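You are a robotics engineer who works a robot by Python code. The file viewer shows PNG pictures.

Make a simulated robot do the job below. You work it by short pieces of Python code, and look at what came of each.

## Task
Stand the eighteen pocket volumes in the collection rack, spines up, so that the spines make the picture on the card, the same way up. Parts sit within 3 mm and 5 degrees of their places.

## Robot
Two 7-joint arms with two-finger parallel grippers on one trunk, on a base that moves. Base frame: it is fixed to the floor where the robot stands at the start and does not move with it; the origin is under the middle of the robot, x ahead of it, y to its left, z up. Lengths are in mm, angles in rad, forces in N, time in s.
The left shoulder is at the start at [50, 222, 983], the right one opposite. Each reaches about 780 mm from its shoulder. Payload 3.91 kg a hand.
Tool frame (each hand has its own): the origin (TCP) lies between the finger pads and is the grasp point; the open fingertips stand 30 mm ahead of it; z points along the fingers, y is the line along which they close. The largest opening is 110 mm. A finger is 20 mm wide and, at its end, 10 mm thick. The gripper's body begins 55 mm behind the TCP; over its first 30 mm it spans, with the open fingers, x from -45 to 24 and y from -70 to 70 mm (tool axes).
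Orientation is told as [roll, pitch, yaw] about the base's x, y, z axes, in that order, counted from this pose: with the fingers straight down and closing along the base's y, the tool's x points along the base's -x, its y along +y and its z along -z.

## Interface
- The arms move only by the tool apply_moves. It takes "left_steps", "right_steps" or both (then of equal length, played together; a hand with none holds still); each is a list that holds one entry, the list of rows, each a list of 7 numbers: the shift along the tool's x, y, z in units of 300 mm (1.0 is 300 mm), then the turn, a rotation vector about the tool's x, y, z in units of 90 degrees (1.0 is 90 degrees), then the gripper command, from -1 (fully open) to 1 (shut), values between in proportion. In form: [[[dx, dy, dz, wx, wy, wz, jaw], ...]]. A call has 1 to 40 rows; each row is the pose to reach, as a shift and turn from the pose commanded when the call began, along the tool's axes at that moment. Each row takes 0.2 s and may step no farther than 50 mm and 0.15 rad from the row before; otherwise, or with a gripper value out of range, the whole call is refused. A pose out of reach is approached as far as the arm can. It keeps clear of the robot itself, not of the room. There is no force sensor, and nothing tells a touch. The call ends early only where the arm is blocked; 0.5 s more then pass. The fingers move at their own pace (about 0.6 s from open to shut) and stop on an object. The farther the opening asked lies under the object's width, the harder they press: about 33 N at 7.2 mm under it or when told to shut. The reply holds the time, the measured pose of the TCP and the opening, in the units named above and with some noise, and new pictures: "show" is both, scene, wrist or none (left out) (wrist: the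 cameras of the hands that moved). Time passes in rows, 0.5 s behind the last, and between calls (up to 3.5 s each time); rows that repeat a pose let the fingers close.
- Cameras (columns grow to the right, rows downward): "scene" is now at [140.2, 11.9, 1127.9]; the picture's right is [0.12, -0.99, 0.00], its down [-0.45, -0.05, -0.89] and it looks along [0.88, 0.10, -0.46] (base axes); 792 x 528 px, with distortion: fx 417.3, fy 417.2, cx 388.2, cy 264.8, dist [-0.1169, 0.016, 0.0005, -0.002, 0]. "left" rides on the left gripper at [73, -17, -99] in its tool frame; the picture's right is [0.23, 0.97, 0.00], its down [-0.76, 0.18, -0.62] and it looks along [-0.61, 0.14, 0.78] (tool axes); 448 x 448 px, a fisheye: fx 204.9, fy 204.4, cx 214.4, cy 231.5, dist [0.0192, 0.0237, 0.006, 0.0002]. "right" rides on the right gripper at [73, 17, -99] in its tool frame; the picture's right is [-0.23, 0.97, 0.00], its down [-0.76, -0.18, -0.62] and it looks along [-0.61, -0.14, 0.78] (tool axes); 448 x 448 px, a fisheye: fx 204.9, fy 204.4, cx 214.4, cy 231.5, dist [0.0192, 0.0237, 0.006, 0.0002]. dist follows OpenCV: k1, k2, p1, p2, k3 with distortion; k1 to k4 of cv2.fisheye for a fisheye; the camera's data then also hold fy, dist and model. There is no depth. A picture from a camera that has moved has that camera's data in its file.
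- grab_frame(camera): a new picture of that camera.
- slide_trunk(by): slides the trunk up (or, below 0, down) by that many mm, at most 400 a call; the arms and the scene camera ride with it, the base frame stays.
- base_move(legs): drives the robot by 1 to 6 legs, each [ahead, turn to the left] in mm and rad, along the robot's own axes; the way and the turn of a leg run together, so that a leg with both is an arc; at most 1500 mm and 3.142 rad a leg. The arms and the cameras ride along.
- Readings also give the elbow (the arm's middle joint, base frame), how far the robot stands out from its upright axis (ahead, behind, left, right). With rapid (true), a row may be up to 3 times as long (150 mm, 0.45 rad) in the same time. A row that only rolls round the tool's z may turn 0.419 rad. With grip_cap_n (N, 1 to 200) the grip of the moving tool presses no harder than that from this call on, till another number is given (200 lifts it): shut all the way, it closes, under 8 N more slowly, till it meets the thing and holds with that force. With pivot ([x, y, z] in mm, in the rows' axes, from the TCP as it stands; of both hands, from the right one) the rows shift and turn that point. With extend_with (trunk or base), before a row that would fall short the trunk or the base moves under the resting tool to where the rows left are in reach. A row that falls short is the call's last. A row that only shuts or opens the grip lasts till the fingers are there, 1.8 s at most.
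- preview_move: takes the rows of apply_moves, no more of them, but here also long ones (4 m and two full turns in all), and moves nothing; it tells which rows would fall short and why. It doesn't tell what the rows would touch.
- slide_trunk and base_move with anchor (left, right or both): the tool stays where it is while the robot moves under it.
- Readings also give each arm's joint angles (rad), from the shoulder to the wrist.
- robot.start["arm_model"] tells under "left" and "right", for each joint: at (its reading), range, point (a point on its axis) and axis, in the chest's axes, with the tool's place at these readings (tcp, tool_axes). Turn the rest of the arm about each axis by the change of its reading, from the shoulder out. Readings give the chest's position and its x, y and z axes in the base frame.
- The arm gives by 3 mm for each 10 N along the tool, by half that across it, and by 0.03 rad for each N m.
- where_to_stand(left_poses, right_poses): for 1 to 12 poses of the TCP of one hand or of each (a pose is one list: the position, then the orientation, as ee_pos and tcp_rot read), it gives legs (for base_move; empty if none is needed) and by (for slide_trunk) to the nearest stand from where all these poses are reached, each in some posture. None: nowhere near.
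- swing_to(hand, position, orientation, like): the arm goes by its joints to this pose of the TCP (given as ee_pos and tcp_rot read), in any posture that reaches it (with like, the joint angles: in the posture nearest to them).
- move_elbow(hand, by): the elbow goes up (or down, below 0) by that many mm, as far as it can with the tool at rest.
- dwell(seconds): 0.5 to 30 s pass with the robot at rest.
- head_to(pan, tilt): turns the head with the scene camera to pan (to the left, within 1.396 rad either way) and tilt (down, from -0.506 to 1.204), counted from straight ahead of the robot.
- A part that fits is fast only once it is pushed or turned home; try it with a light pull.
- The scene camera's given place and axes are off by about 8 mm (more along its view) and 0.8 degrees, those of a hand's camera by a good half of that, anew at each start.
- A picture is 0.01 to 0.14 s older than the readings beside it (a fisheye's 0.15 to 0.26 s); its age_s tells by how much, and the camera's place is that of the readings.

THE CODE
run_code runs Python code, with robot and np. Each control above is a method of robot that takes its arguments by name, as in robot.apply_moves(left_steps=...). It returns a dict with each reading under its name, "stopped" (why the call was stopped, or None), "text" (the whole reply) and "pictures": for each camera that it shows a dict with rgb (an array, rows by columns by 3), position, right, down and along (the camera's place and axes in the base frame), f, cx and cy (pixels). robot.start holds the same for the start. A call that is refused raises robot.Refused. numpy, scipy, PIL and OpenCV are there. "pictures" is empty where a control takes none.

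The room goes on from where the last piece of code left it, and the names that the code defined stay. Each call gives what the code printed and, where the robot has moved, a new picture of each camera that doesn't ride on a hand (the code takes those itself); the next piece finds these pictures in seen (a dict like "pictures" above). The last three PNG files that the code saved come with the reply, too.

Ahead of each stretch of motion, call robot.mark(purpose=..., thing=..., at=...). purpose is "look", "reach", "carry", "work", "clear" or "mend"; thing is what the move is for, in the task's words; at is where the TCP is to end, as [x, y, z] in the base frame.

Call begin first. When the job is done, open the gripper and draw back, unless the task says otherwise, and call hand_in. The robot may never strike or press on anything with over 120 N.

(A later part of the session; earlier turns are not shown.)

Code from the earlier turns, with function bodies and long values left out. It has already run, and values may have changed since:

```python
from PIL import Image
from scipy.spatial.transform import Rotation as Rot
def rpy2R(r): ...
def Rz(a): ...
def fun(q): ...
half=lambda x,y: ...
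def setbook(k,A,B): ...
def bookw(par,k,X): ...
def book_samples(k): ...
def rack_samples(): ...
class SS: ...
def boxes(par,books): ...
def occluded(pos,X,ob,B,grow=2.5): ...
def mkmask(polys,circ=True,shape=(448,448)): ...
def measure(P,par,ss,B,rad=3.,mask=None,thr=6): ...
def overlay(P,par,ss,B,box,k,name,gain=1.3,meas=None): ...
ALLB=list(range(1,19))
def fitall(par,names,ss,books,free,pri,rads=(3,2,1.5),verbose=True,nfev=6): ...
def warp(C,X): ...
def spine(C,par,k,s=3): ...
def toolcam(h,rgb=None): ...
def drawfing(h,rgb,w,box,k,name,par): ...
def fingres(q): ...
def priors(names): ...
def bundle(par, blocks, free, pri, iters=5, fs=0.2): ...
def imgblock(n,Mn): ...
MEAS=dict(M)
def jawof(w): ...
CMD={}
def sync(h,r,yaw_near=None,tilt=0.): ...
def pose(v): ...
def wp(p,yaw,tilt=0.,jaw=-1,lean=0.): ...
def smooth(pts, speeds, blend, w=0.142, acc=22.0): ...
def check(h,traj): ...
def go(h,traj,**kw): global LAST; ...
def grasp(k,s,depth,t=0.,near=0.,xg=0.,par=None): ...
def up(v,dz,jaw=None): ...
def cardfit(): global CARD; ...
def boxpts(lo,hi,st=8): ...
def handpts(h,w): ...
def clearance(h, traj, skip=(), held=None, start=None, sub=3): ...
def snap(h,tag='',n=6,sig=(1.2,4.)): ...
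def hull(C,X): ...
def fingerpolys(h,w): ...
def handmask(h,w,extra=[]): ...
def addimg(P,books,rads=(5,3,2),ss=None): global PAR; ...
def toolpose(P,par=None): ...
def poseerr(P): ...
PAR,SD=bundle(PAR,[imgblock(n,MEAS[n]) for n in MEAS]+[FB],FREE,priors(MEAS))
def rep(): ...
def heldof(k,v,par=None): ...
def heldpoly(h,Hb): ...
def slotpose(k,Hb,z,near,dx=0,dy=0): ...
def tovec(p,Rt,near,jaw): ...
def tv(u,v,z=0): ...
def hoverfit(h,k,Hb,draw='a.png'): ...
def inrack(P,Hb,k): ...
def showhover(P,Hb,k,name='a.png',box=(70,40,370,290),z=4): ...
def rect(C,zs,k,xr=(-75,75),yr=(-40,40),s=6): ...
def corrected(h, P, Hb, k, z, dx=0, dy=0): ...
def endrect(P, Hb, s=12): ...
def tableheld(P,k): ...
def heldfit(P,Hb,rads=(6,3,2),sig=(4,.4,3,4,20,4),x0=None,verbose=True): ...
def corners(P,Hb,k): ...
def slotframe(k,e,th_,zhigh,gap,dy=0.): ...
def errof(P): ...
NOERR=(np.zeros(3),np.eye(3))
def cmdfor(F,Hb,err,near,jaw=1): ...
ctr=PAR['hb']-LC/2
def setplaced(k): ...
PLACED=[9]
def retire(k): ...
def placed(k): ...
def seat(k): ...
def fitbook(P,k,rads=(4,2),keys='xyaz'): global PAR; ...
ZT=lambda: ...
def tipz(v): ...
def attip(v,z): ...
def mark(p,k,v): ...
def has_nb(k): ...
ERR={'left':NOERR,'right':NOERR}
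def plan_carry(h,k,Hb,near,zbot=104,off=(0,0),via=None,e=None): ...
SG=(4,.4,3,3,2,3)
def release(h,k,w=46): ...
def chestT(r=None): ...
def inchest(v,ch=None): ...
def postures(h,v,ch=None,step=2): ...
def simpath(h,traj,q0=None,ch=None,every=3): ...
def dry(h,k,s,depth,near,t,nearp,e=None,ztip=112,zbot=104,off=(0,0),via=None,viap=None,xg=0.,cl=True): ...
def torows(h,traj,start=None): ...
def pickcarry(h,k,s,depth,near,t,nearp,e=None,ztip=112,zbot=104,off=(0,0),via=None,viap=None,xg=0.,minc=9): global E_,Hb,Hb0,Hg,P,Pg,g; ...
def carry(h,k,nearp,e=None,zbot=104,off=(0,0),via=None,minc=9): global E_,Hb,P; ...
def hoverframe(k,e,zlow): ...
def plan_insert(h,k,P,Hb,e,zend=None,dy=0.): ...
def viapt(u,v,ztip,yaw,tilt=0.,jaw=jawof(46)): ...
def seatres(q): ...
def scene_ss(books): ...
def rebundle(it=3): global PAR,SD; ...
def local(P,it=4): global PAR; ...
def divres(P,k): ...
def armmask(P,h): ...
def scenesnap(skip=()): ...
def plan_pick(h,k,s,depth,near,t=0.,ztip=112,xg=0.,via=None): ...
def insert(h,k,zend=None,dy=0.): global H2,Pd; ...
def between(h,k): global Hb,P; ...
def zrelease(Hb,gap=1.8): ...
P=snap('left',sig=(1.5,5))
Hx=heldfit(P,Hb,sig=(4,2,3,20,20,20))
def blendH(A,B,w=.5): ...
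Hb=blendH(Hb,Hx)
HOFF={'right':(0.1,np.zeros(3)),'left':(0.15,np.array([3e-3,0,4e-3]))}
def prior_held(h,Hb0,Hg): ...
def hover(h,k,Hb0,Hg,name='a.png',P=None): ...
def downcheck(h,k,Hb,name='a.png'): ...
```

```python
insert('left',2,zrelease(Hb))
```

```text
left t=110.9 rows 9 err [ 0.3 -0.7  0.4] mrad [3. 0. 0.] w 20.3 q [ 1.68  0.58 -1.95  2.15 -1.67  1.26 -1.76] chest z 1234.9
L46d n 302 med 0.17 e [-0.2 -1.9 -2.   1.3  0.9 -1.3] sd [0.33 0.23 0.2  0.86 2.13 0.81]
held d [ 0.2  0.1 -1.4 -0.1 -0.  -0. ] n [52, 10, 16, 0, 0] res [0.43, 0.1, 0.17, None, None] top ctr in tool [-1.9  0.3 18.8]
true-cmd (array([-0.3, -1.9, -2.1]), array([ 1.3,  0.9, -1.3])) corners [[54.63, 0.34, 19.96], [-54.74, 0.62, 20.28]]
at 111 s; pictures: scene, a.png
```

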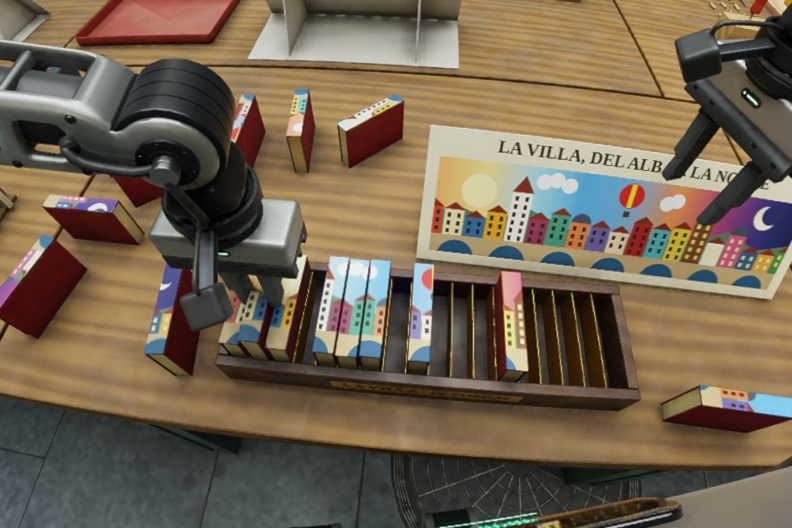

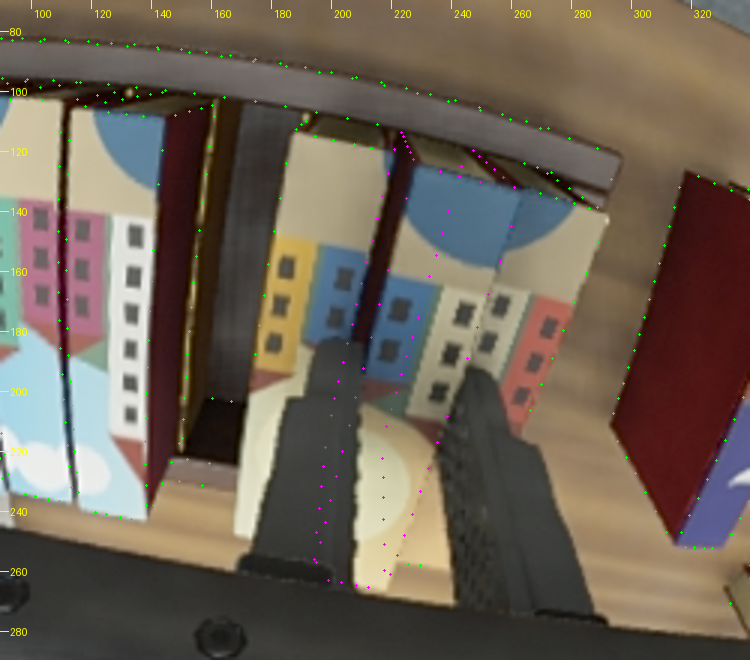

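```python
release('left',2,34)
g,tr=plan_pick('left',17,1,22,0.2,ztip=115)
c=clearance('left',tr,skip=(17,)); tx=check('left',tr); print(len(tr),c,tx); assert 'every' in tx and c[0][1][0]>1
mark('reach',17,g); r=go('left',tr)
Hb0=heldof(17,g); Pg=snap('left','g'); Hg=heldfit(Pg,Hb0,sig=SG); Hx=heldfit(Pg,Hb0,sig=(4,2,3,20,2,20))
Sx=scenesnap((17,)); print({k:seat(k) for k in PLACED})
showhover(dict(Pg,mask=handmask('left',20)),Hg,17,'a.png',(90,70,340,290),3)
```

```text
left t=111.4 rows 1 err [ 0.2 -0.7  0.8] mrad [ 5.  1. -1.] w 34.4 q [ 1.68  0.58 -1.95  2.15 -1.66  1.26 -1.76] chest z 1233.9
8 [(('hand', 3), (7.5, 0.3)), (('hand', 1), (7.8, 0.3)), (('hand', 2), (9.3, 0.3)), (('hand', 0), (29.6, 7.0))] every row is in reach
left t=113.6 rows 8 err [ 0.7 -1.3 -1.4] mrad [ 1. -1.  0.] w 20.1 q [ 1.62  0.97 -2.03  2.2  -1.8   1.22 -1.92] chest z 1233.9
held d [ 0.2  0.3  1.5 -1.9  0.2 -1.9] n [40, 10, 16, 0, 0] res [0.5, 0.1, 0.18, None, None] top ctr in tool [-0.2  0.3  6.5]
held d [ 0.3  0.4  0.8 -7.2  0.1 -6.6] n [43, 10, 16, 0, 0] res [0.26, 0.13, 0.07, None, None] top ctr in tool [-0.3  0.5  7.2]
S48 n 865 med 0.17 e [ 0.1  0.3 -0.2 -0.3 -0.1 -0.2] sd [0.31 0.3  0.27 0.58 0.75 0.32]
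{9: (array([0.96, 0.46, 8.23]), -1.8), 5: (array([ 1.21, -0.47,  8.23]), 0.1), 13: (array([-0.28, -0.08,  8.16]), 0.8), 7: (array([1.04, 0.7 , 8.34]), -0.6), 3: (array([ 0.29, -0.6 ,  8.25]), -1.0), 6: (array([-0.3 , -0.09,  8.02]), 0.0), 1: (array([ 0.44, -0.2 ,  8.17]), -1.5), 2: (array([-0.24, -0.07,  8.11]), 1.0)}
at 114 s; pictures: scene, a.png
```

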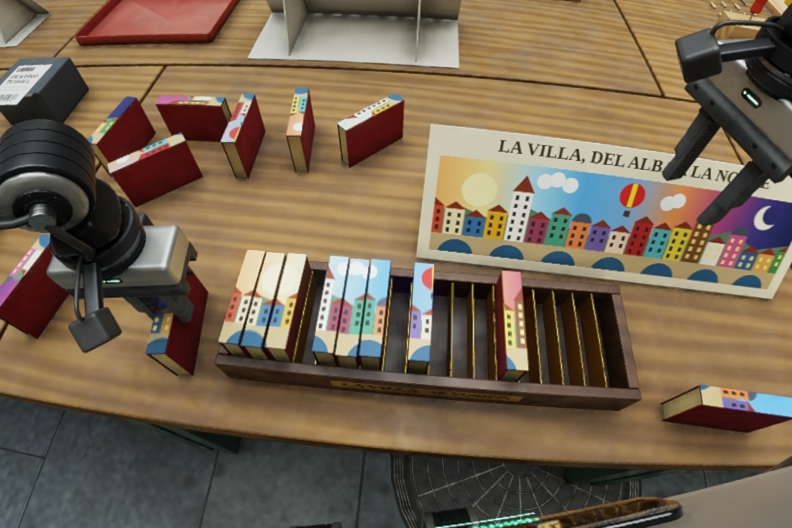

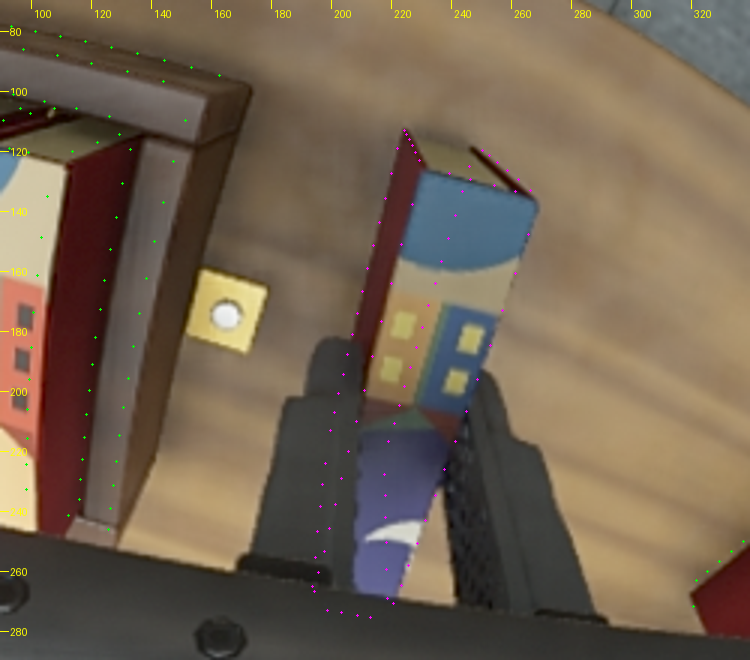

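```python
tr=smooth([CMD['left'],up(CMD['left'],114)],[45],[]); print(check('left',tr))
mark('carry',17,cmdfor(slotframe(17,-1,0,PAR['flo'],ctr),Hg,NOERR,0.1))
r=go('left',tr)
c0,Rc0=chestT(); od0=np.array(r['robot x, y, heading'])
r=robot.base_move(legs=[[0,-0.45]]); print(r['text'])
r=robot.head_to(pan=0.33,tilt=1.0); LAST=r; print(r['text'])
od1=np.array(r['robot x, y, heading']); dth=od1[2]-od0[2]
for h in ('left','right'):
    v=CMD[h].copy(); v[:2]=(Rz(dth)@np.r_[v[:2]-od0[:2],0])[:2]+od1[:2]; v[3]+=dth
    print(h,np.array(r[h+'_ee_pos'])-v[:3],Rot.from_matrix(rpy2R(r[h+'_tcp_rot'])@pose(v)[1].T).as_rotvec()*1e3); CMD[h]=v
Sx=scenesnap((17,))
P=snap('left',sig=(3,6)); P['mask']=handmask('left',20,[heldpoly('left',Hg)]); o=[j for j in ALLB if j!=17]; addimg(P,o,ss=scene_ss(o)); print(poseerr(P))
P=snap('right',sig=(3,6)); P['mask']=handmask('right',46); addimg(P,o,ss=scene_ss(o)); print(poseerr(P))
overlay(Sx,PAR,scene_ss(o),boxes(PAR,o),(0,40,792,480),2,'a.png')
```

```text
every row is in reach
left t=115.1 rows 5 err [0.8 0.6 1.5] mrad [1. 0. 0.] w 20.1 q [ 1.91  1.02 -1.9   2.27 -1.46  1.43 -1.98] chest z 1234.0
clock: 117.1
left_ee_pos: [706.6, 212.7, 1057.3]
left_tcp_rot: [0.002, 0.0, -0.189]
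left_gripper_width: 20.1
left_joint angles: [1.913, 1.025, -1.904, 2.274, -1.463, 1.431, -1.977]
left_elbow: [625.8, 486.8, 1284.7]
right_ee_pos: [636.7, -310.9, 1073.3]
right_tcp_rot: [-0.003, 0.002, -1.563]
right_gripper_width: 46.4
right_joint angles: [1.88, 1.393, -1.792, 2.185, -1.477, 1.606, -0.934]
right_elbow: [395.4, -467.9, 1253.2]
trunk travel left (down, up): [-476.0, 7.0]
robot x, y, heading: [350.8, 57.0, -0.142]
stands out: [396.0, 293.0, 530.0, 576.0]
chest position: [348.7, 55.8, 1234.0]
chest axes: [[0.99, -0.141, -0.0001], [0.141, 0.99, 0.0001], [0.0, -0.0001, 1.0]]
head pan, tilt: [-0.099, 1.0]
clock: 118.4
left_ee_pos: [706.8, 212.8, 1057.1]
left_tcp_rot: [0.002, 0.0, -0.189]
left_gripper_width: 20.1
left_joint angles: [1.913, 1.025, -1.904, 2.274, -1.463, 1.431, -1.977]
left_elbow: [625.8, 486.8, 1284.7]
right_ee_pos: [636.6, -310.9, 1073.4]
right_tcp_rot: [-0.003, 0.002, -1.563]
right_gripper_width: 46.4
right_joint angles: [1.88, 1.393, -1.792, 2.185, -1.477, 1.606, -0.934]
right_elbow: [395.4, -467.9, 1253.2]
trunk travel left (down, up): [-476.0, 7.0]
robot x, y, heading: [350.8, 57.0, -0.142]
stands out: [396.0, 293.0, 531.0, 576.0]
chest position: [348.8, 55.9, 1234.0]
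chest axes: [[0.99, -0.1414, -0.0001], [0.1414, 0.99, -0.0001], [0.0001, 0.0, 1.0]]
head pan, tilt: [0.332, 1.0]
left [-0.259 -2.105  1.551] [ 1.964 -0.379  3.187]
right [ 0.304 -3.606 -1.4  ] [ 1.97   3.02  -4.202]
S49 n 783 med 0.16 e [-0.1  0.2 -0.3 -0.2 -0.4  0.1] sd [0.32 0.25 0.24 0.45 0.75 0.31]
L50 n 560 med 0.16 e [-1.7 -3.4 -0.   1.  -0.6  2. ] sd [0.48 0.24 0.21 0.78 1.88 0.53]
(array([-1.7, -3.1,  0. ]), array([ 1. , -0.6,  2. ]))
R51 n 60 med 0.13 e [-0.3 -1.6 -0.2 -1.5  0.6 -1. ] sd [1.31 1.41 1.04 5.   5.21 3.19]
(array([-0.5, -1.7, -0.1]), array([-1.5,  0.6, -1. ]))
at 118 s; pictures: scene, a.png
```

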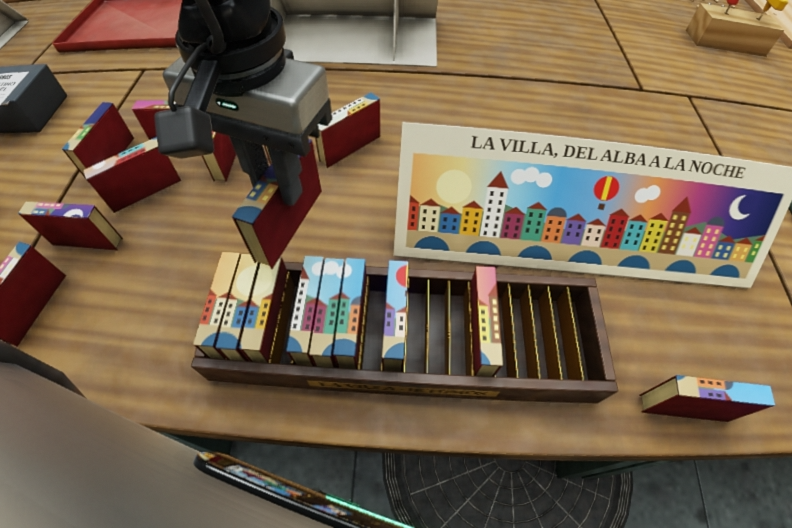

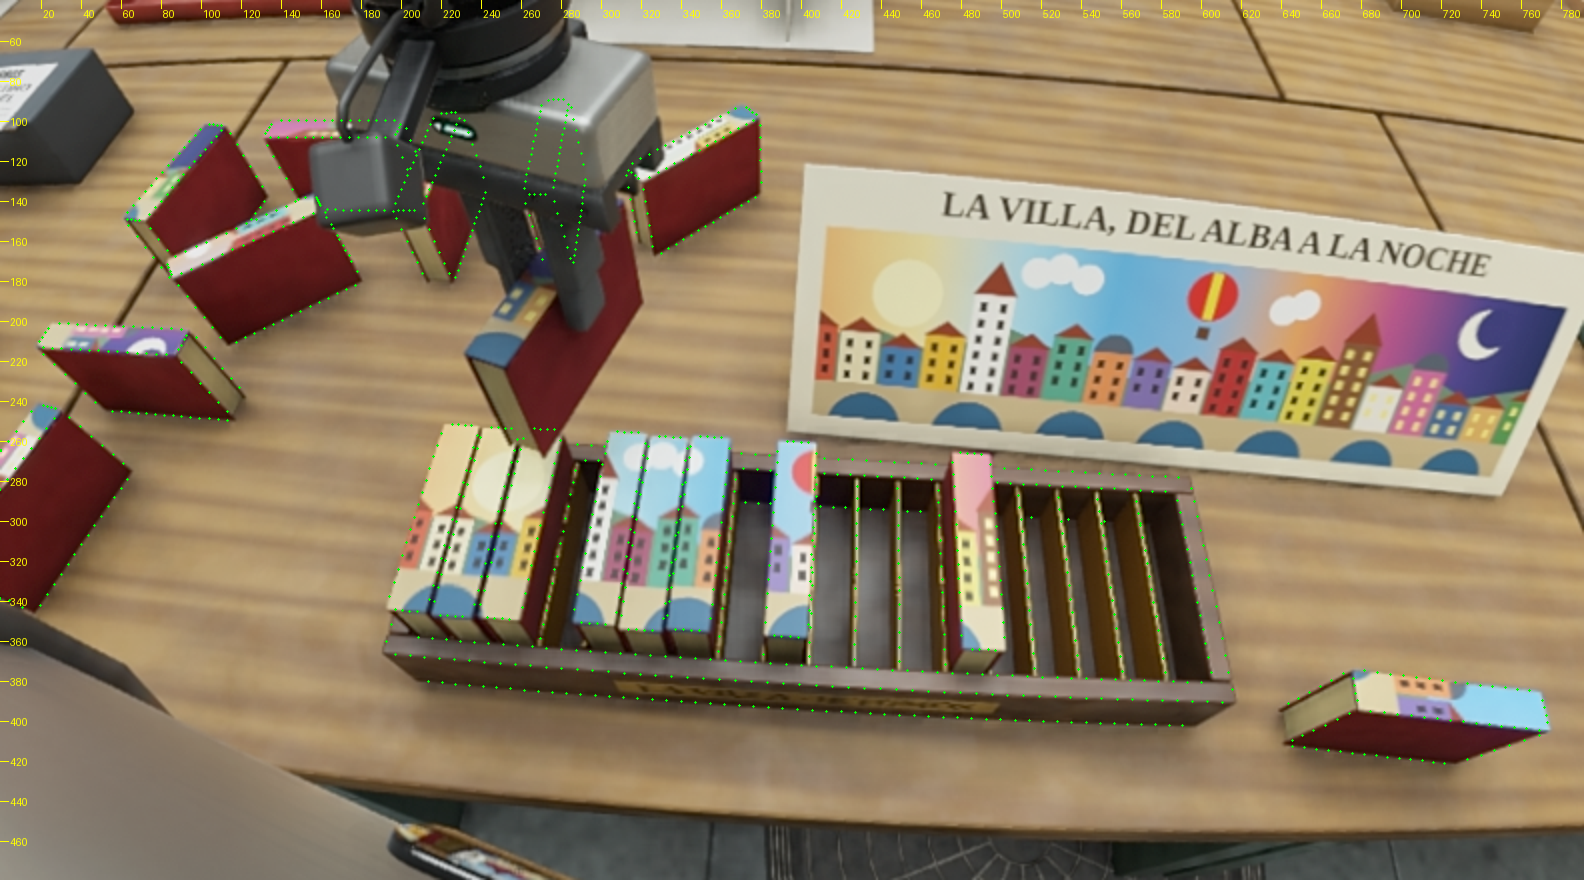

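```python
CMD['left'][:3]+=[-1.7,-2.4,-.7]; CMD['right'][:3]+=[-.8,-1.9,0]; ERR={'left':NOERR,'right':NOERR}
from scipy.spatial import cKDTree
def handgap(h,traj):
    o='right' if h=='left' else 'left'; po,Ro=pose(CMD[o]); ex=boxpts((-55,-55,-260),(55,55,-190),20)
    Tr=cKDTree(np.vstack([handpts(o,46),ex])@Ro.T+po); X=np.vstack([handpts(h,46),ex])
    return round(min(Tr.query(X@pose(v)[1].T+pose(v)[0])[0].min() for v in traj))
Hp=prior_held('left',Hb0,Hg); E_=-1
hov=cmdfor(hoverframe(17,E_,PAR['rim']+8),Hp,NOERR,0.1); c=CMD['left'].copy()
b=up(hov,50); tr=smooth([c,b,hov],[48,25],[(60,18)]); tr+=[hov.copy()]*2
dn=cmdfor(slotframe(17,E_,0,PAR['flo'],ctr),Hp,NOERR,.1)
print(len(tr),check('left',tr+[dn]),clearance('left',tr,skip=(17,),held=Hp),handgap('left',tr+[dn]))
```

```text
12 every row is in reach [(('book', 0), (8.7, 10.0)), (('book', 13), (26.5, 6.0)), (('book', 9), (28.7, 4.0)), (('book', 7), (29.8, 3.0))] 31
at 118 s; pictures: scene
```

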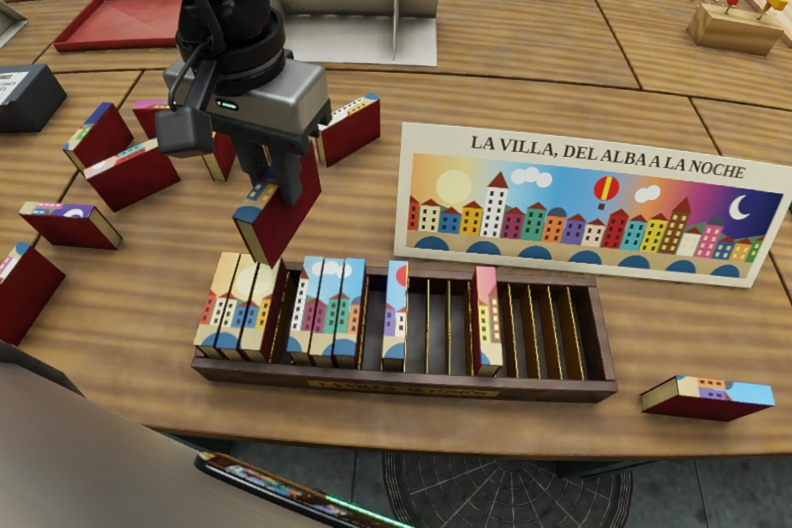

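```python
r=go('left',tr)
P,Hb=hover('left',17,Hb0,Hg)
```

```text
left t=121.0 rows 12 err [0.8 2.3 1.2] mrad [ 4.  2. -0.] w 20.1 q [ 1.74 -0.13 -1.86  1.61 -1.47  1.29 -1.17] chest z 1233.8
held d [ 0.9  0.   0.1  0.  -1.5 -0.1] n [42, 10, 16, 10, 0] res [0.44, 0.1, 0.08, 0.03, None] top ctr in tool [-1.1  0.2  6.4]
L52h n 413 med 0.19 e [0.7 0.8 0.5 3.7 1.  1.5] sd [0.42 0.24 0.3  1.07 2.37 0.7 ]
true-cmd (array([0.6, 1.3, 0.6]), array([3.5, 0.9, 1.4]))
divider resid (j|j+1): {14: 0.09, 15: 0.15, 17: 0.09}
in slot (array([ 3.228,  1.499, 61.487]), array([  3.634, -71.014,   1.236])) corners [[57.78, 1.56, 65.37], [-51.32, 1.44, 57.61]]
at 121 s; pictures: scene, a.png
```

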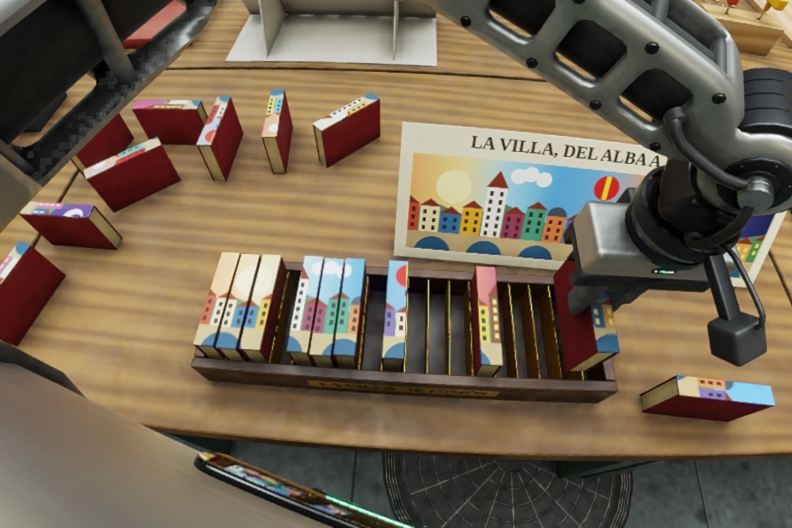

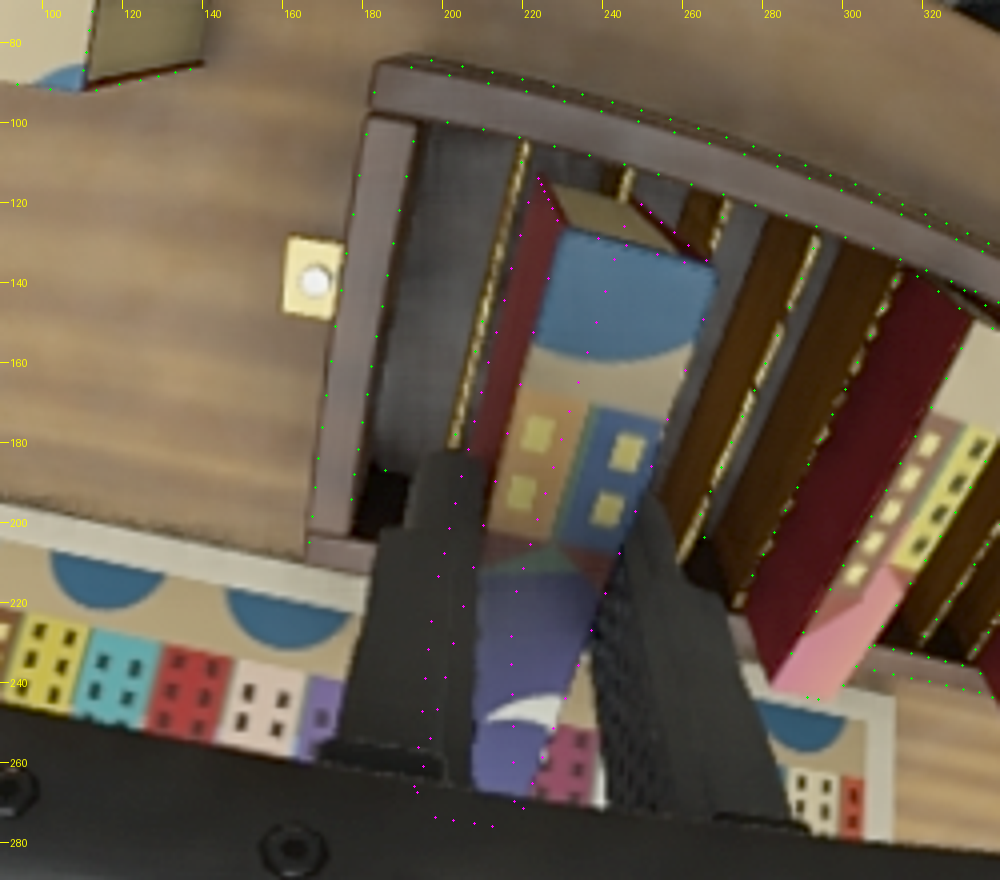

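```python
insert('left',17)
```

```text
left t=123.4 rows 10 err [0.8 0.9 1.5] mrad [ 1. -1. -1.] w 20.1 q [ 1.61 -0.13 -1.93  1.54 -1.51  1.21 -1.23] chest z 1233.9
L53d n 236 med 0.21 e [ 0.4 -0.2  2.4  6.1 -0.1  2. ] sd [0.38 0.23 0.25 1.26 2.68 1.13]
held d [ 0.   0.2 -0.6  0.2  0.1 -0.2] n [40, 10, 16, 0, 0] res [0.29, 0.1, 1.15, None, None] top ctr in tool [-1.1  0.4  7. ]
true-cmd (array([0.4, 0.5, 2.6]), array([ 6.1, -0.1,  2. ])) corners [[54.5, -0.33, 9.29], [-54.87, -0.37, 9.15]]
at 123 s; pictures: scene, a.png
```

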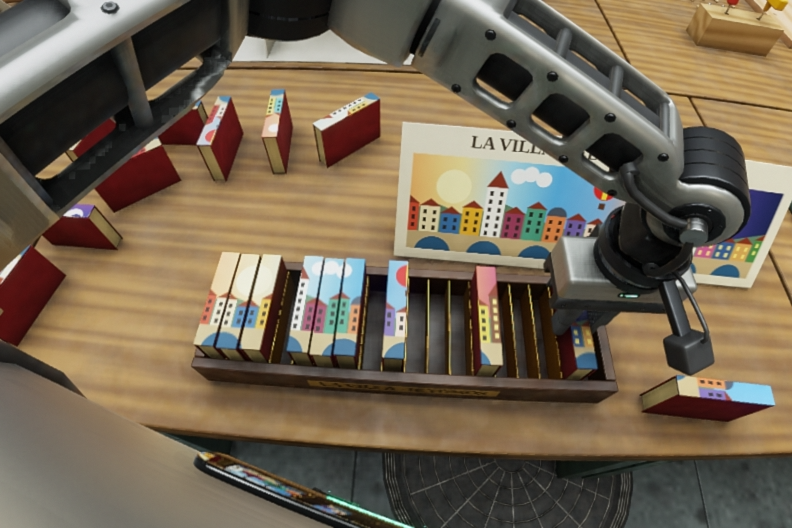

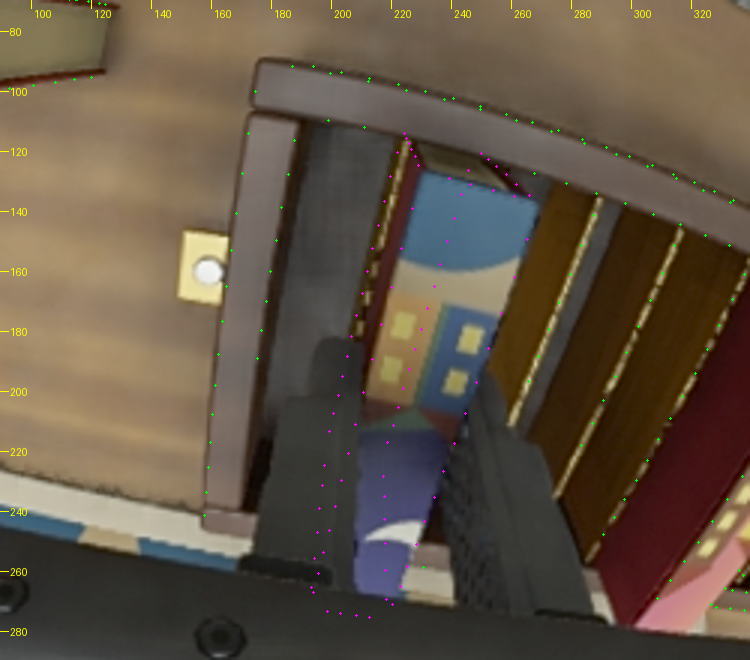

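```python
release('left',17,36)
ra=PAR['ra']
for s_,near_,np_ in ((-1,-.1,3.2),(1,3.0,.1)):
    y0=CMD['left'][3]; yg=grasp(15,s_,22,0,near_)[3]
    vp=viapt(735,215,118,y0*.4+yg*.6); vc=viapt(735,215,106+52,yg*.57+(ra+(np.pi if s_<0 else 0))*.43,0,1)
    g,tr=dry('left',15,s_,22,near_,0,np_,None,118,106,via=vc,viap=vp)
    simpath('left',tr,every=8)
g,tr=dry('right',8,1,12.5,-1.5,0,.1,None,118,106)
```

```text
left t=123.9 rows 1 err [1.4 1.  1.8] mrad [-0. -1. -1.] w 36.5 q [ 1.61 -0.13 -1.92  1.53 -1.51  1.21 -1.23] chest z 1233.8
15 s -1 t 0 e 1 rows 21 31 | left hand would fall short: row 9, 10, 11, 12, 13 (row 9: joint 7 at its end (1 is at the shoulder); short by 48.0 mm and 0.017 rad; another posture of the arm reaches th (pick row 11 of 28)
    [(('hand', 17), (6.4, 0.3)), (('hand', 0), (15.2, 0.3)), (('hand', 13), (34.9, 3.3))] [(('book', 0), (8.7, 29.0)), (('book', 13), (22.9, 26.3)), (('book', 5), (23.5, 15.3))]
0 [ 1.64 -0.13 -1.9   1.55 -1.49  1.23 -1.22] 0.0 0.0 elbow [342. 165.  13.]
8 [ 1.9   1.02 -2.08  2.31 -1.6   1.29 -1.72] 0.1 0.0 elbow [215. 467.  45.]
16 [ 0.65  2.15 -1.31  2.14 -1.53  0.89 -2.97] 25.1 0.078 elbow [-34. 482. 119.]
20 [ 0.5   2.08 -1.36  2.08 -1.57  0.69 -2.97] 13.9 0.065 elbow [ -8. 492. 114.]
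15 s 1 t 0 e -1 rows 27 28 | every row is in reach (pick row 14 of 29)
    [(('hand', 17), (6.4, 0.3)), (('hand', 0), (15.3, 0.3)), (('hand', 13), (34.9, 3.3))] [(('book', 0), (8.7, 26.0)), (('book', 13), (21.9, 23.3)), (('book', 5), (23.5, 14.0))]
0 [ 1.64 -0.13 -1.9   1.55 -1.49  1.23 -1.22] 0.0 0.0 elbow [342. 165.  13.]
8 [ 1.86  0.65 -2.03  2.22 -1.54  1.21 -0.37] 0.0 0.0 elbow [290. 387.  64.]
16 [ 2.08  1.72 -2.19  2.33 -1.7   1.54 -0.14] 0.0 0.0 elbow [ 31. 519. -24.]
24 [ 2.07  2.29 -2.11  2.   -1.92  1.58 -0.14] 0.0 0.0 elbow [-106.  458.  -97.]
26 [ 2.07  2.29 -2.11  2.   -1.92  1.58 -0.14] 0.0 0.0 elbow [-106.  458.  -97.]
8 s 1 t 0 e -1 rows 7 18 | right hand would fall short: row 8, 9, 10, 11, 12, 13, 14 (row 8: the arm would meet the other arm; short by 46.0 mm and 0.209 rad; no clear posture reaches the last pose (pick row 4 of 14)
    [(('hand', 0), (97.8, 7.0)), (('hand', 17), (100.0, 7.0)), (('hand', -1), (149.6, 6.0))] [(('book', 9), (8.2, 16.0)), (('book', 7), (8.7, 18.0)), (('book', 17), (26.0, 6.3))]
at 124 s; pictures: scene
```

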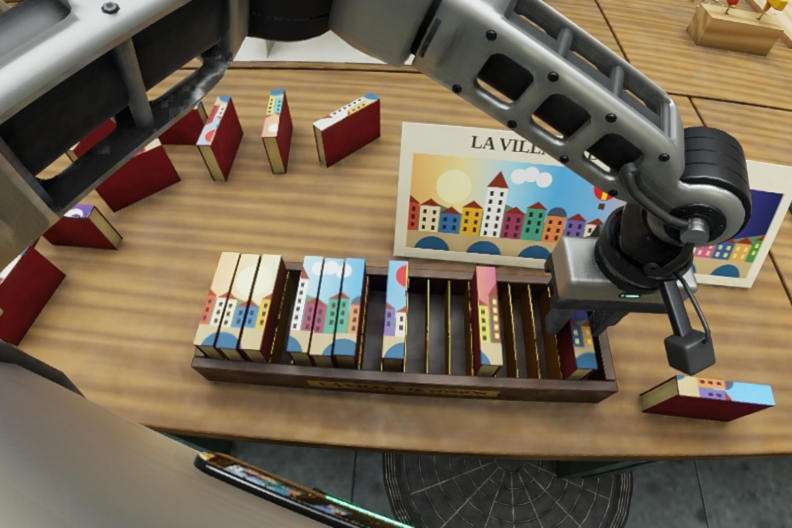

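```python
def go2(tl,trr):
    global LAST
    kw=dict(left_steps=[torows('left',tl)],right_steps=[torows('right',trr)])
    tx=robot.preview_move(**kw)['text']; assert 'every row' in tx,tx
    r=robot.apply_moves(show='none',**kw); LAST=r
    for h,t_ in (('left',tl),('right',trr)):
        CMD[h]=t_[-1].copy(); p,Rt=pose(CMD[h]); ep=np.array(r[h+'_ee_pos'])-p
        print(h,r['clock'],ep.round(1),(Rot.from_matrix(rpy2R(r[h+'_tcp_rot'])@Rt.T).as_rotvec()*1e3).round(),r[h+'_gripper_width'],np.round(r[h+'_joint angles'],2))
        if r['stopped'] or np.linalg.norm(ep)>6: print(r['text']); raise RuntimeError('stopped')
    return r
gL,tl=plan_pick('left',15,1,22,3.0,ztip=118,via=vp); gR,trr=plan_pick('right',8,1,12.5,-1.5,ztip=118)
trr=[CMD['right'].copy()]*(len(tl)-len(trr))+trr
robot.mark(purpose='reach',thing='pocket volumes 15 and 8',at=list(map(float,gL[:3])))
r=go2(tl,trr)
Hb0L=heldof(15,gL); PgL=snap('left','g'); HgL=heldfit(PgL,Hb0L,sig=SG)
Hb0=heldof(8,gR); Pg=snap('right','g'); Hg=heldfit(Pg,Hb0,sig=SG)
Image.fromarray(np.hstack([PgL['rgb'][:340],Pg['rgb'][:340]])).resize((1344,510)).save('b.png')
assert 17<r['right_gripper_width']<23
carry('right',8,.1,None,106)
```

```text
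left 129.8 [1.8 0.  1.8] [ 2. -3.  1.] 20.5 [ 1.97  2.25 -2.07  2.   -1.87  1.51 -0.12]
right 129.8 [-1.4 -0.6 -1.4] [ 5.  3. -5.] 20.2 [ 1.62  1.26 -2.    2.27 -1.81  1.27 -0.68]
held d [ 0.3 -0.   0.7 -2.8 -0.5  0.8] n [44, 10, 16, 5, 0] res [0.28, 0.08, 0.65, 0.72, None] top ctr in tool [-0.3 -0.   7.3]
held d [-0.1  0.2  0.5  2.6 -0.7  0.9] n [50, 10, 16, 10, 2] res [0.17, 0.46, 0.6, 0.47, 0.12] top ctr in tool [ 0.1  0.1 17. ]
right t=133.5 rows 18 err [ 4.8 -0.3  0.8] mrad [ 8. -1. -6.] w 20.2 q [ 1.72 -0.06 -1.67  1.85 -1.53  1.42 -1.5 ] chest z 1235.4
held d [-0.2  0.   0.   0.1 -2.9  0.1] n [50, 10, 16, 10, 2] res [0.19, 0.16, 0.75, 0.07, 0.03] top ctr in tool [ 0.2  0.1 17. ]
R56h n 534 med 0.19 e [ 2.7 -1.   0.6  3.7 -3.2 -5.6] sd [0.38 0.31 0.26 0.92 1.71 0.63]
true-cmd (array([ 2.9, -1. ,  0.9]), array([ 3.4, -3.5, -5.7]))
divider resid (j|j+1): {10: -0.07, 11: -0.02}
in slot (array([ 4.625, -1.046, 95.094]), array([  2.775, -76.723,  -5.694])) corners [[59.15, -1.36, 99.29], [-49.9, -0.73, 90.9]]
at 134 s; pictures: scene, b.png, a.png
```

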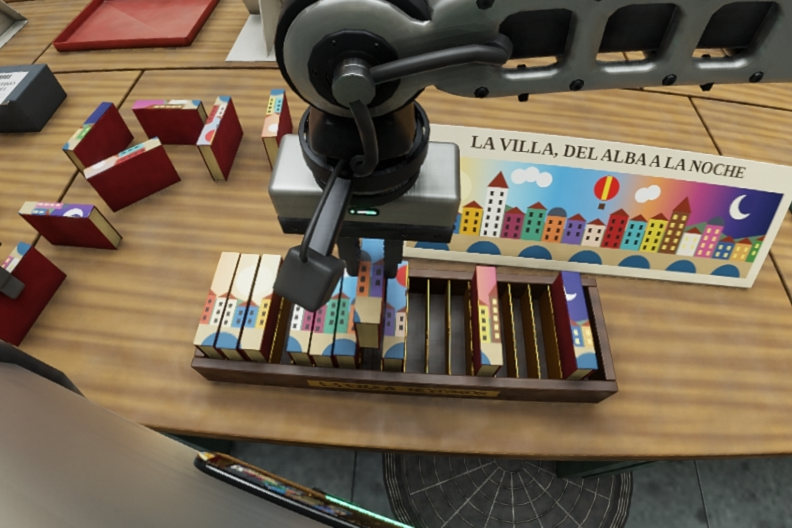

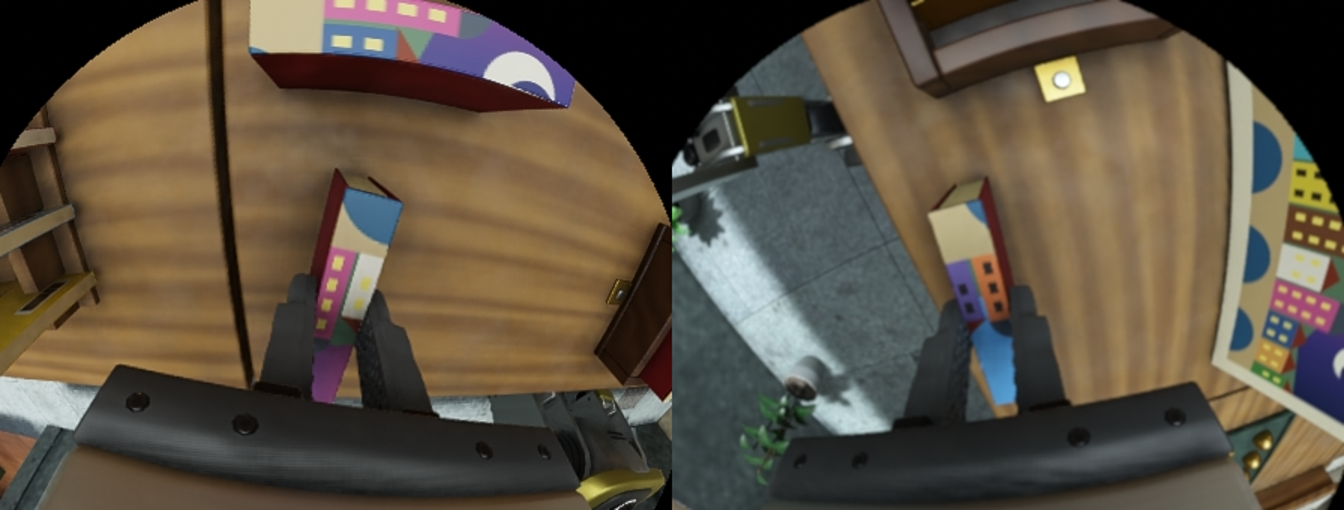

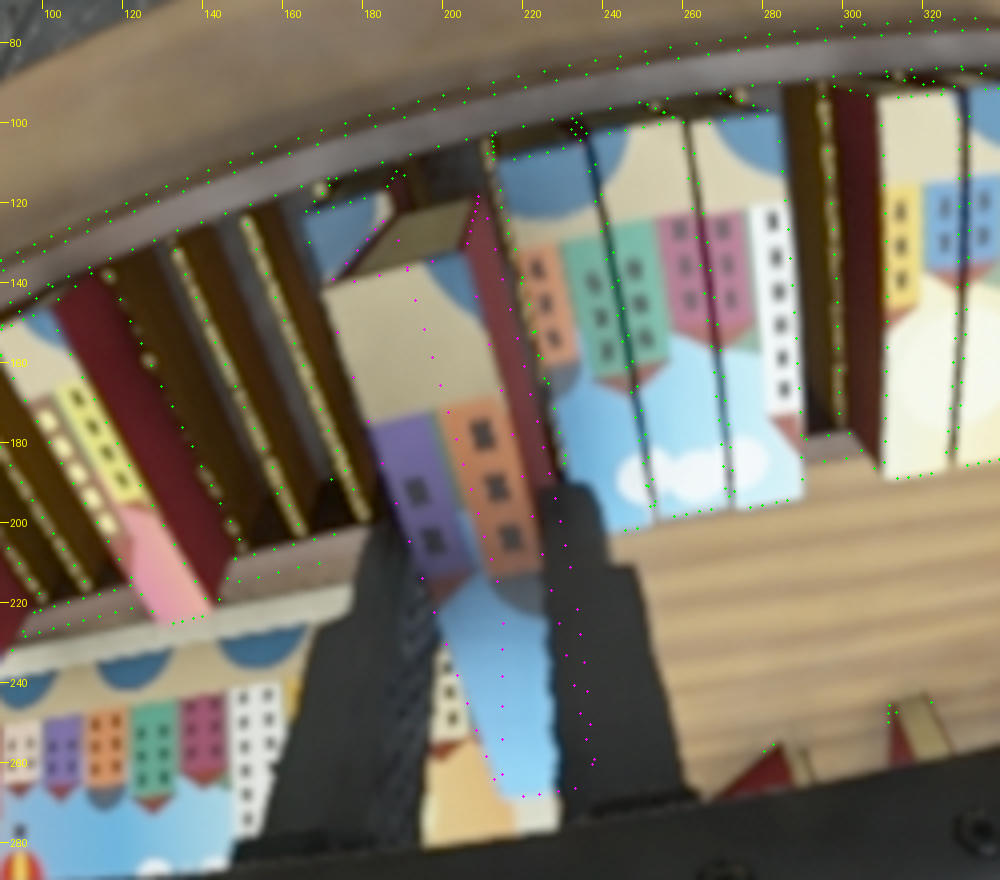

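```python
between('right',8); print(zrelease(Hb))
```

```text
right t=135.0 rows 7 err [ 3.  -0.8  0.3] mrad [ 7.  1. -1.] w 20.2 q [ 1.66 -0.07 -1.75  1.84 -1.6   1.37 -1.49] chest z 1235.4
held d [-0.2  0.  -0.1  0.  -3.9 -0. ] n [50, 10, 14, 10, 2] res [0.24, 0.19, 0.42, 0.04, 0.06] top ctr in tool [ 0.2  0.1 17.1]
R57h n 469 med 0.2 e [ 2.1 -2.   0.7  7.  -1.2 -4.2] sd [0.32 0.28 0.24 0.88 1.69 0.67]
true-cmd (array([ 2.1, -1.6,  0.7]), array([ 6.9, -1.5, -4.2]))
divider resid (j|j+1): {10: -0.03, 11: -0.06}
in slot (array([ 0.674, -0.159, 60.455]), array([  3.787, -69.552,   1.279])) corners [[55.23, -0.1, 64.26], [-53.88, -0.22, 56.65]]
22.884338573122115
at 135 s; pictures: scene, a.png
```

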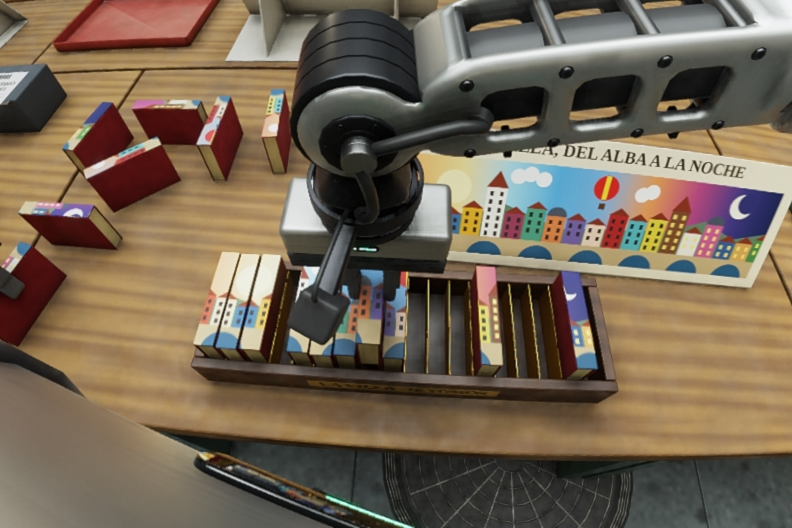

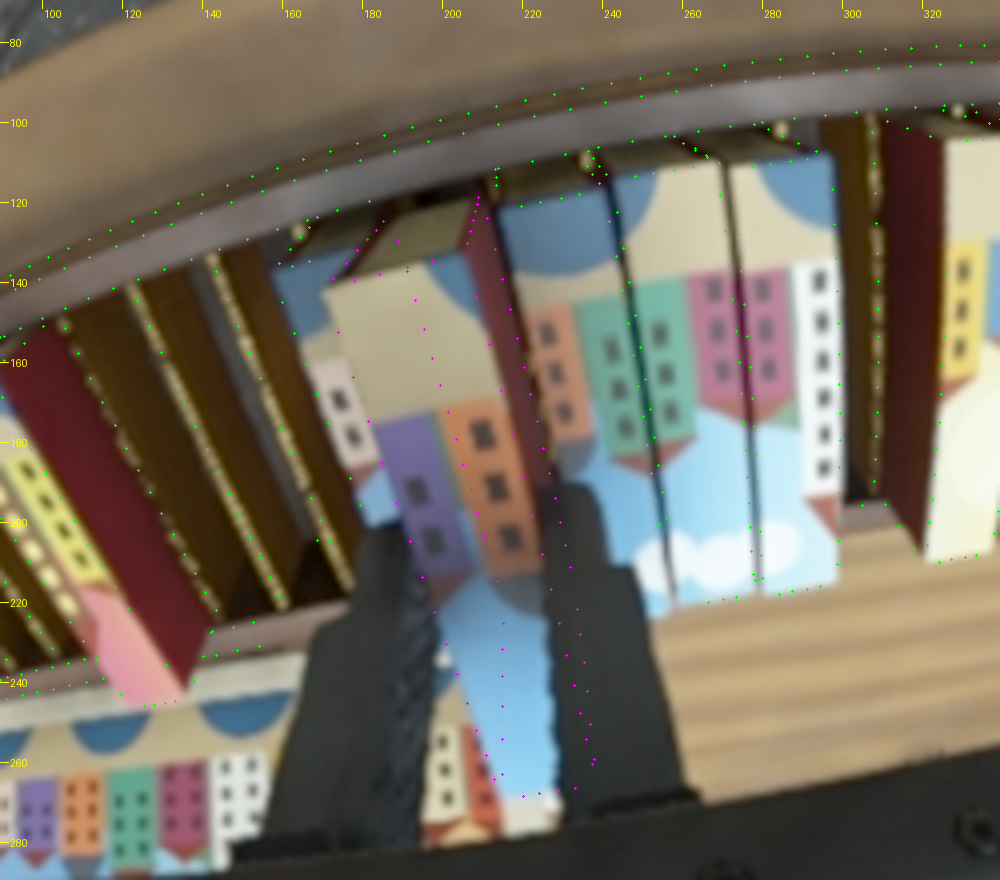

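```python
insert('right',8,zrelease(Hb))
```

```text
right t=137.1 rows 9 err [ 2.8 -0.2  0.4] mrad [ 3. -2. -7.] w 20.2 q [ 1.58 -0.09 -1.81  1.75 -1.6   1.34 -1.56] chest z 1235.4
R58d n 362 med 0.19 e [ 0.9 -1.6  1.   4.7 -5.2 -7.2] sd [0.27 0.26 0.2  0.88 1.67 0.87]
held d [-0.   0.  -0.3  0.3 -0.1  0. ] n [49, 10, 14, 0, 2] res [0.31, 0.13, 0.45, None, 0.29] top ctr in tool [ 0.2  0.2 17.4]
true-cmd (array([ 1.3, -1.7,  1.4]), array([ 4.7, -5.2, -7.2])) corners [[54.19, -0.26, 23.41], [-55.18, 0.07, 23.03]]
at 137 s; pictures: scene, a.png
```

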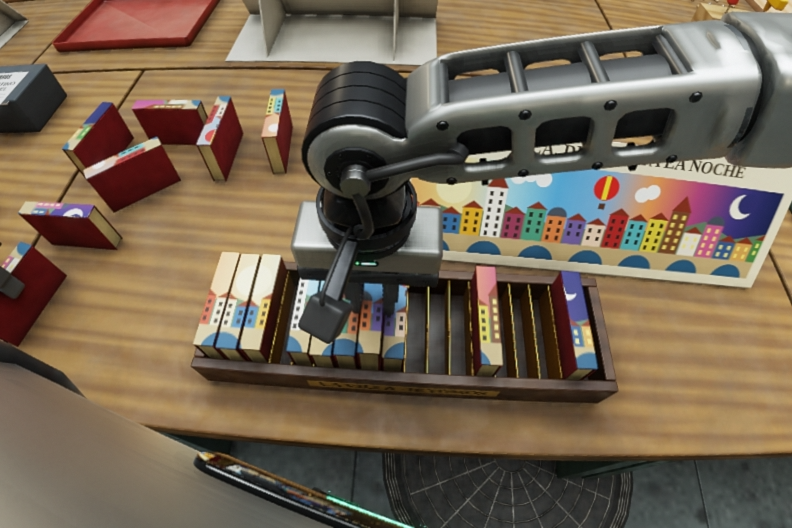

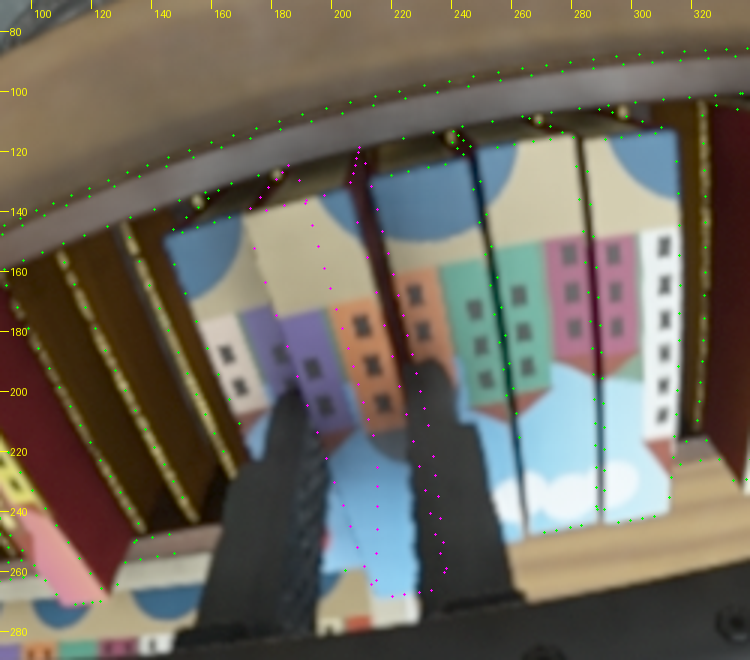

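```python
release('right',8,34)
pk=viapt(590,-440,170,ra-.5); a=attip(CMD['right'],145)
trr=smooth([CMD['right'],a,pk],[40,48],[(42,90)])
Hb0,Hg=Hb0L,HgL; Hp=prior_held('left',Hb0,Hg)
E_,tl=plan_carry('left',15,Hp,.1,zbot=106,via=vc)
print(len(tl),len(trr),clearance('right',trr),clearance('left',tl,skip=(15,),held=Hp))
trr=trr+[trr[-1]]*(len(tl)-len(trr)); print(min(np.linalg.norm(a[:3]-b[:3]) for a,b in zip(tl,trr)))
mark('carry',15,cmdfor(slotframe(15,E_,0,PAR['flo'],ctr),Hp,NOERR,.1))
r=go2(tl,trr)
P,Hb=hover('left',15,Hb0,Hg)
```

```text
right t=137.6 rows 1 err [ 2.7 -0.2  0.4] mrad [ 3. -2. -7.] w 34.3 q [ 1.58 -0.09 -1.81  1.75 -1.6   1.34 -1.56] chest z 1235.4
28 13 [(('hand', 7), (5.8, 0.3)), (('hand', 9), (6.1, 0.3)), (('hand', 8), (8.0, 0.3)), (('hand', 6), (9.8, 0.3))] [(('book', 0), (8.7, 26.0)), (('book', 13), (22.0, 23.3)), (('book', 9), (23.8, 18.3)), (('book', 7), (23.9, 16.0))]
316.17704978272945
left 143.3 [1.1 2.  0.5] [ 0.  0. -1.] 20.5 [ 1.6   0.05 -1.75  1.82 -1.64  1.43 -1.1 ]
right 143.3 [ 0.4 -1.  -1.9] [ 3. -2. -7.] 45.4 [ 1.76  1.48 -1.73  2.06 -1.54  1.59 -2.32]
held d [ -0.4   0.   -1.1  -0.  -13.3  -0.1] n [48, 10, 16, 10, 0] res [0.34, 0.19, 0.2, 0.06, None] top ctr in tool [0.2 0.2 8.4]
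L59h n 453 med 0.18 e [-0.1  1.2  0.6  1.4  0.3 -1.5] sd [0.41 0.24 0.27 0.99 2.19 0.78]
true-cmd (array([-0.2,  1.2,  0.7]), array([ 1.3,  0.3, -1.4]))
divider resid (j|j+1): {10: -0.05, 11: 0.08}
in slot (array([ 2.043,  1.3  , 60.302]), array([  1.235, -83.129,  -1.561])) corners [[56.54, 1.21, 64.84], [-52.45, 1.39, 55.76]]
at 143 s; pictures: scene, a.png
```

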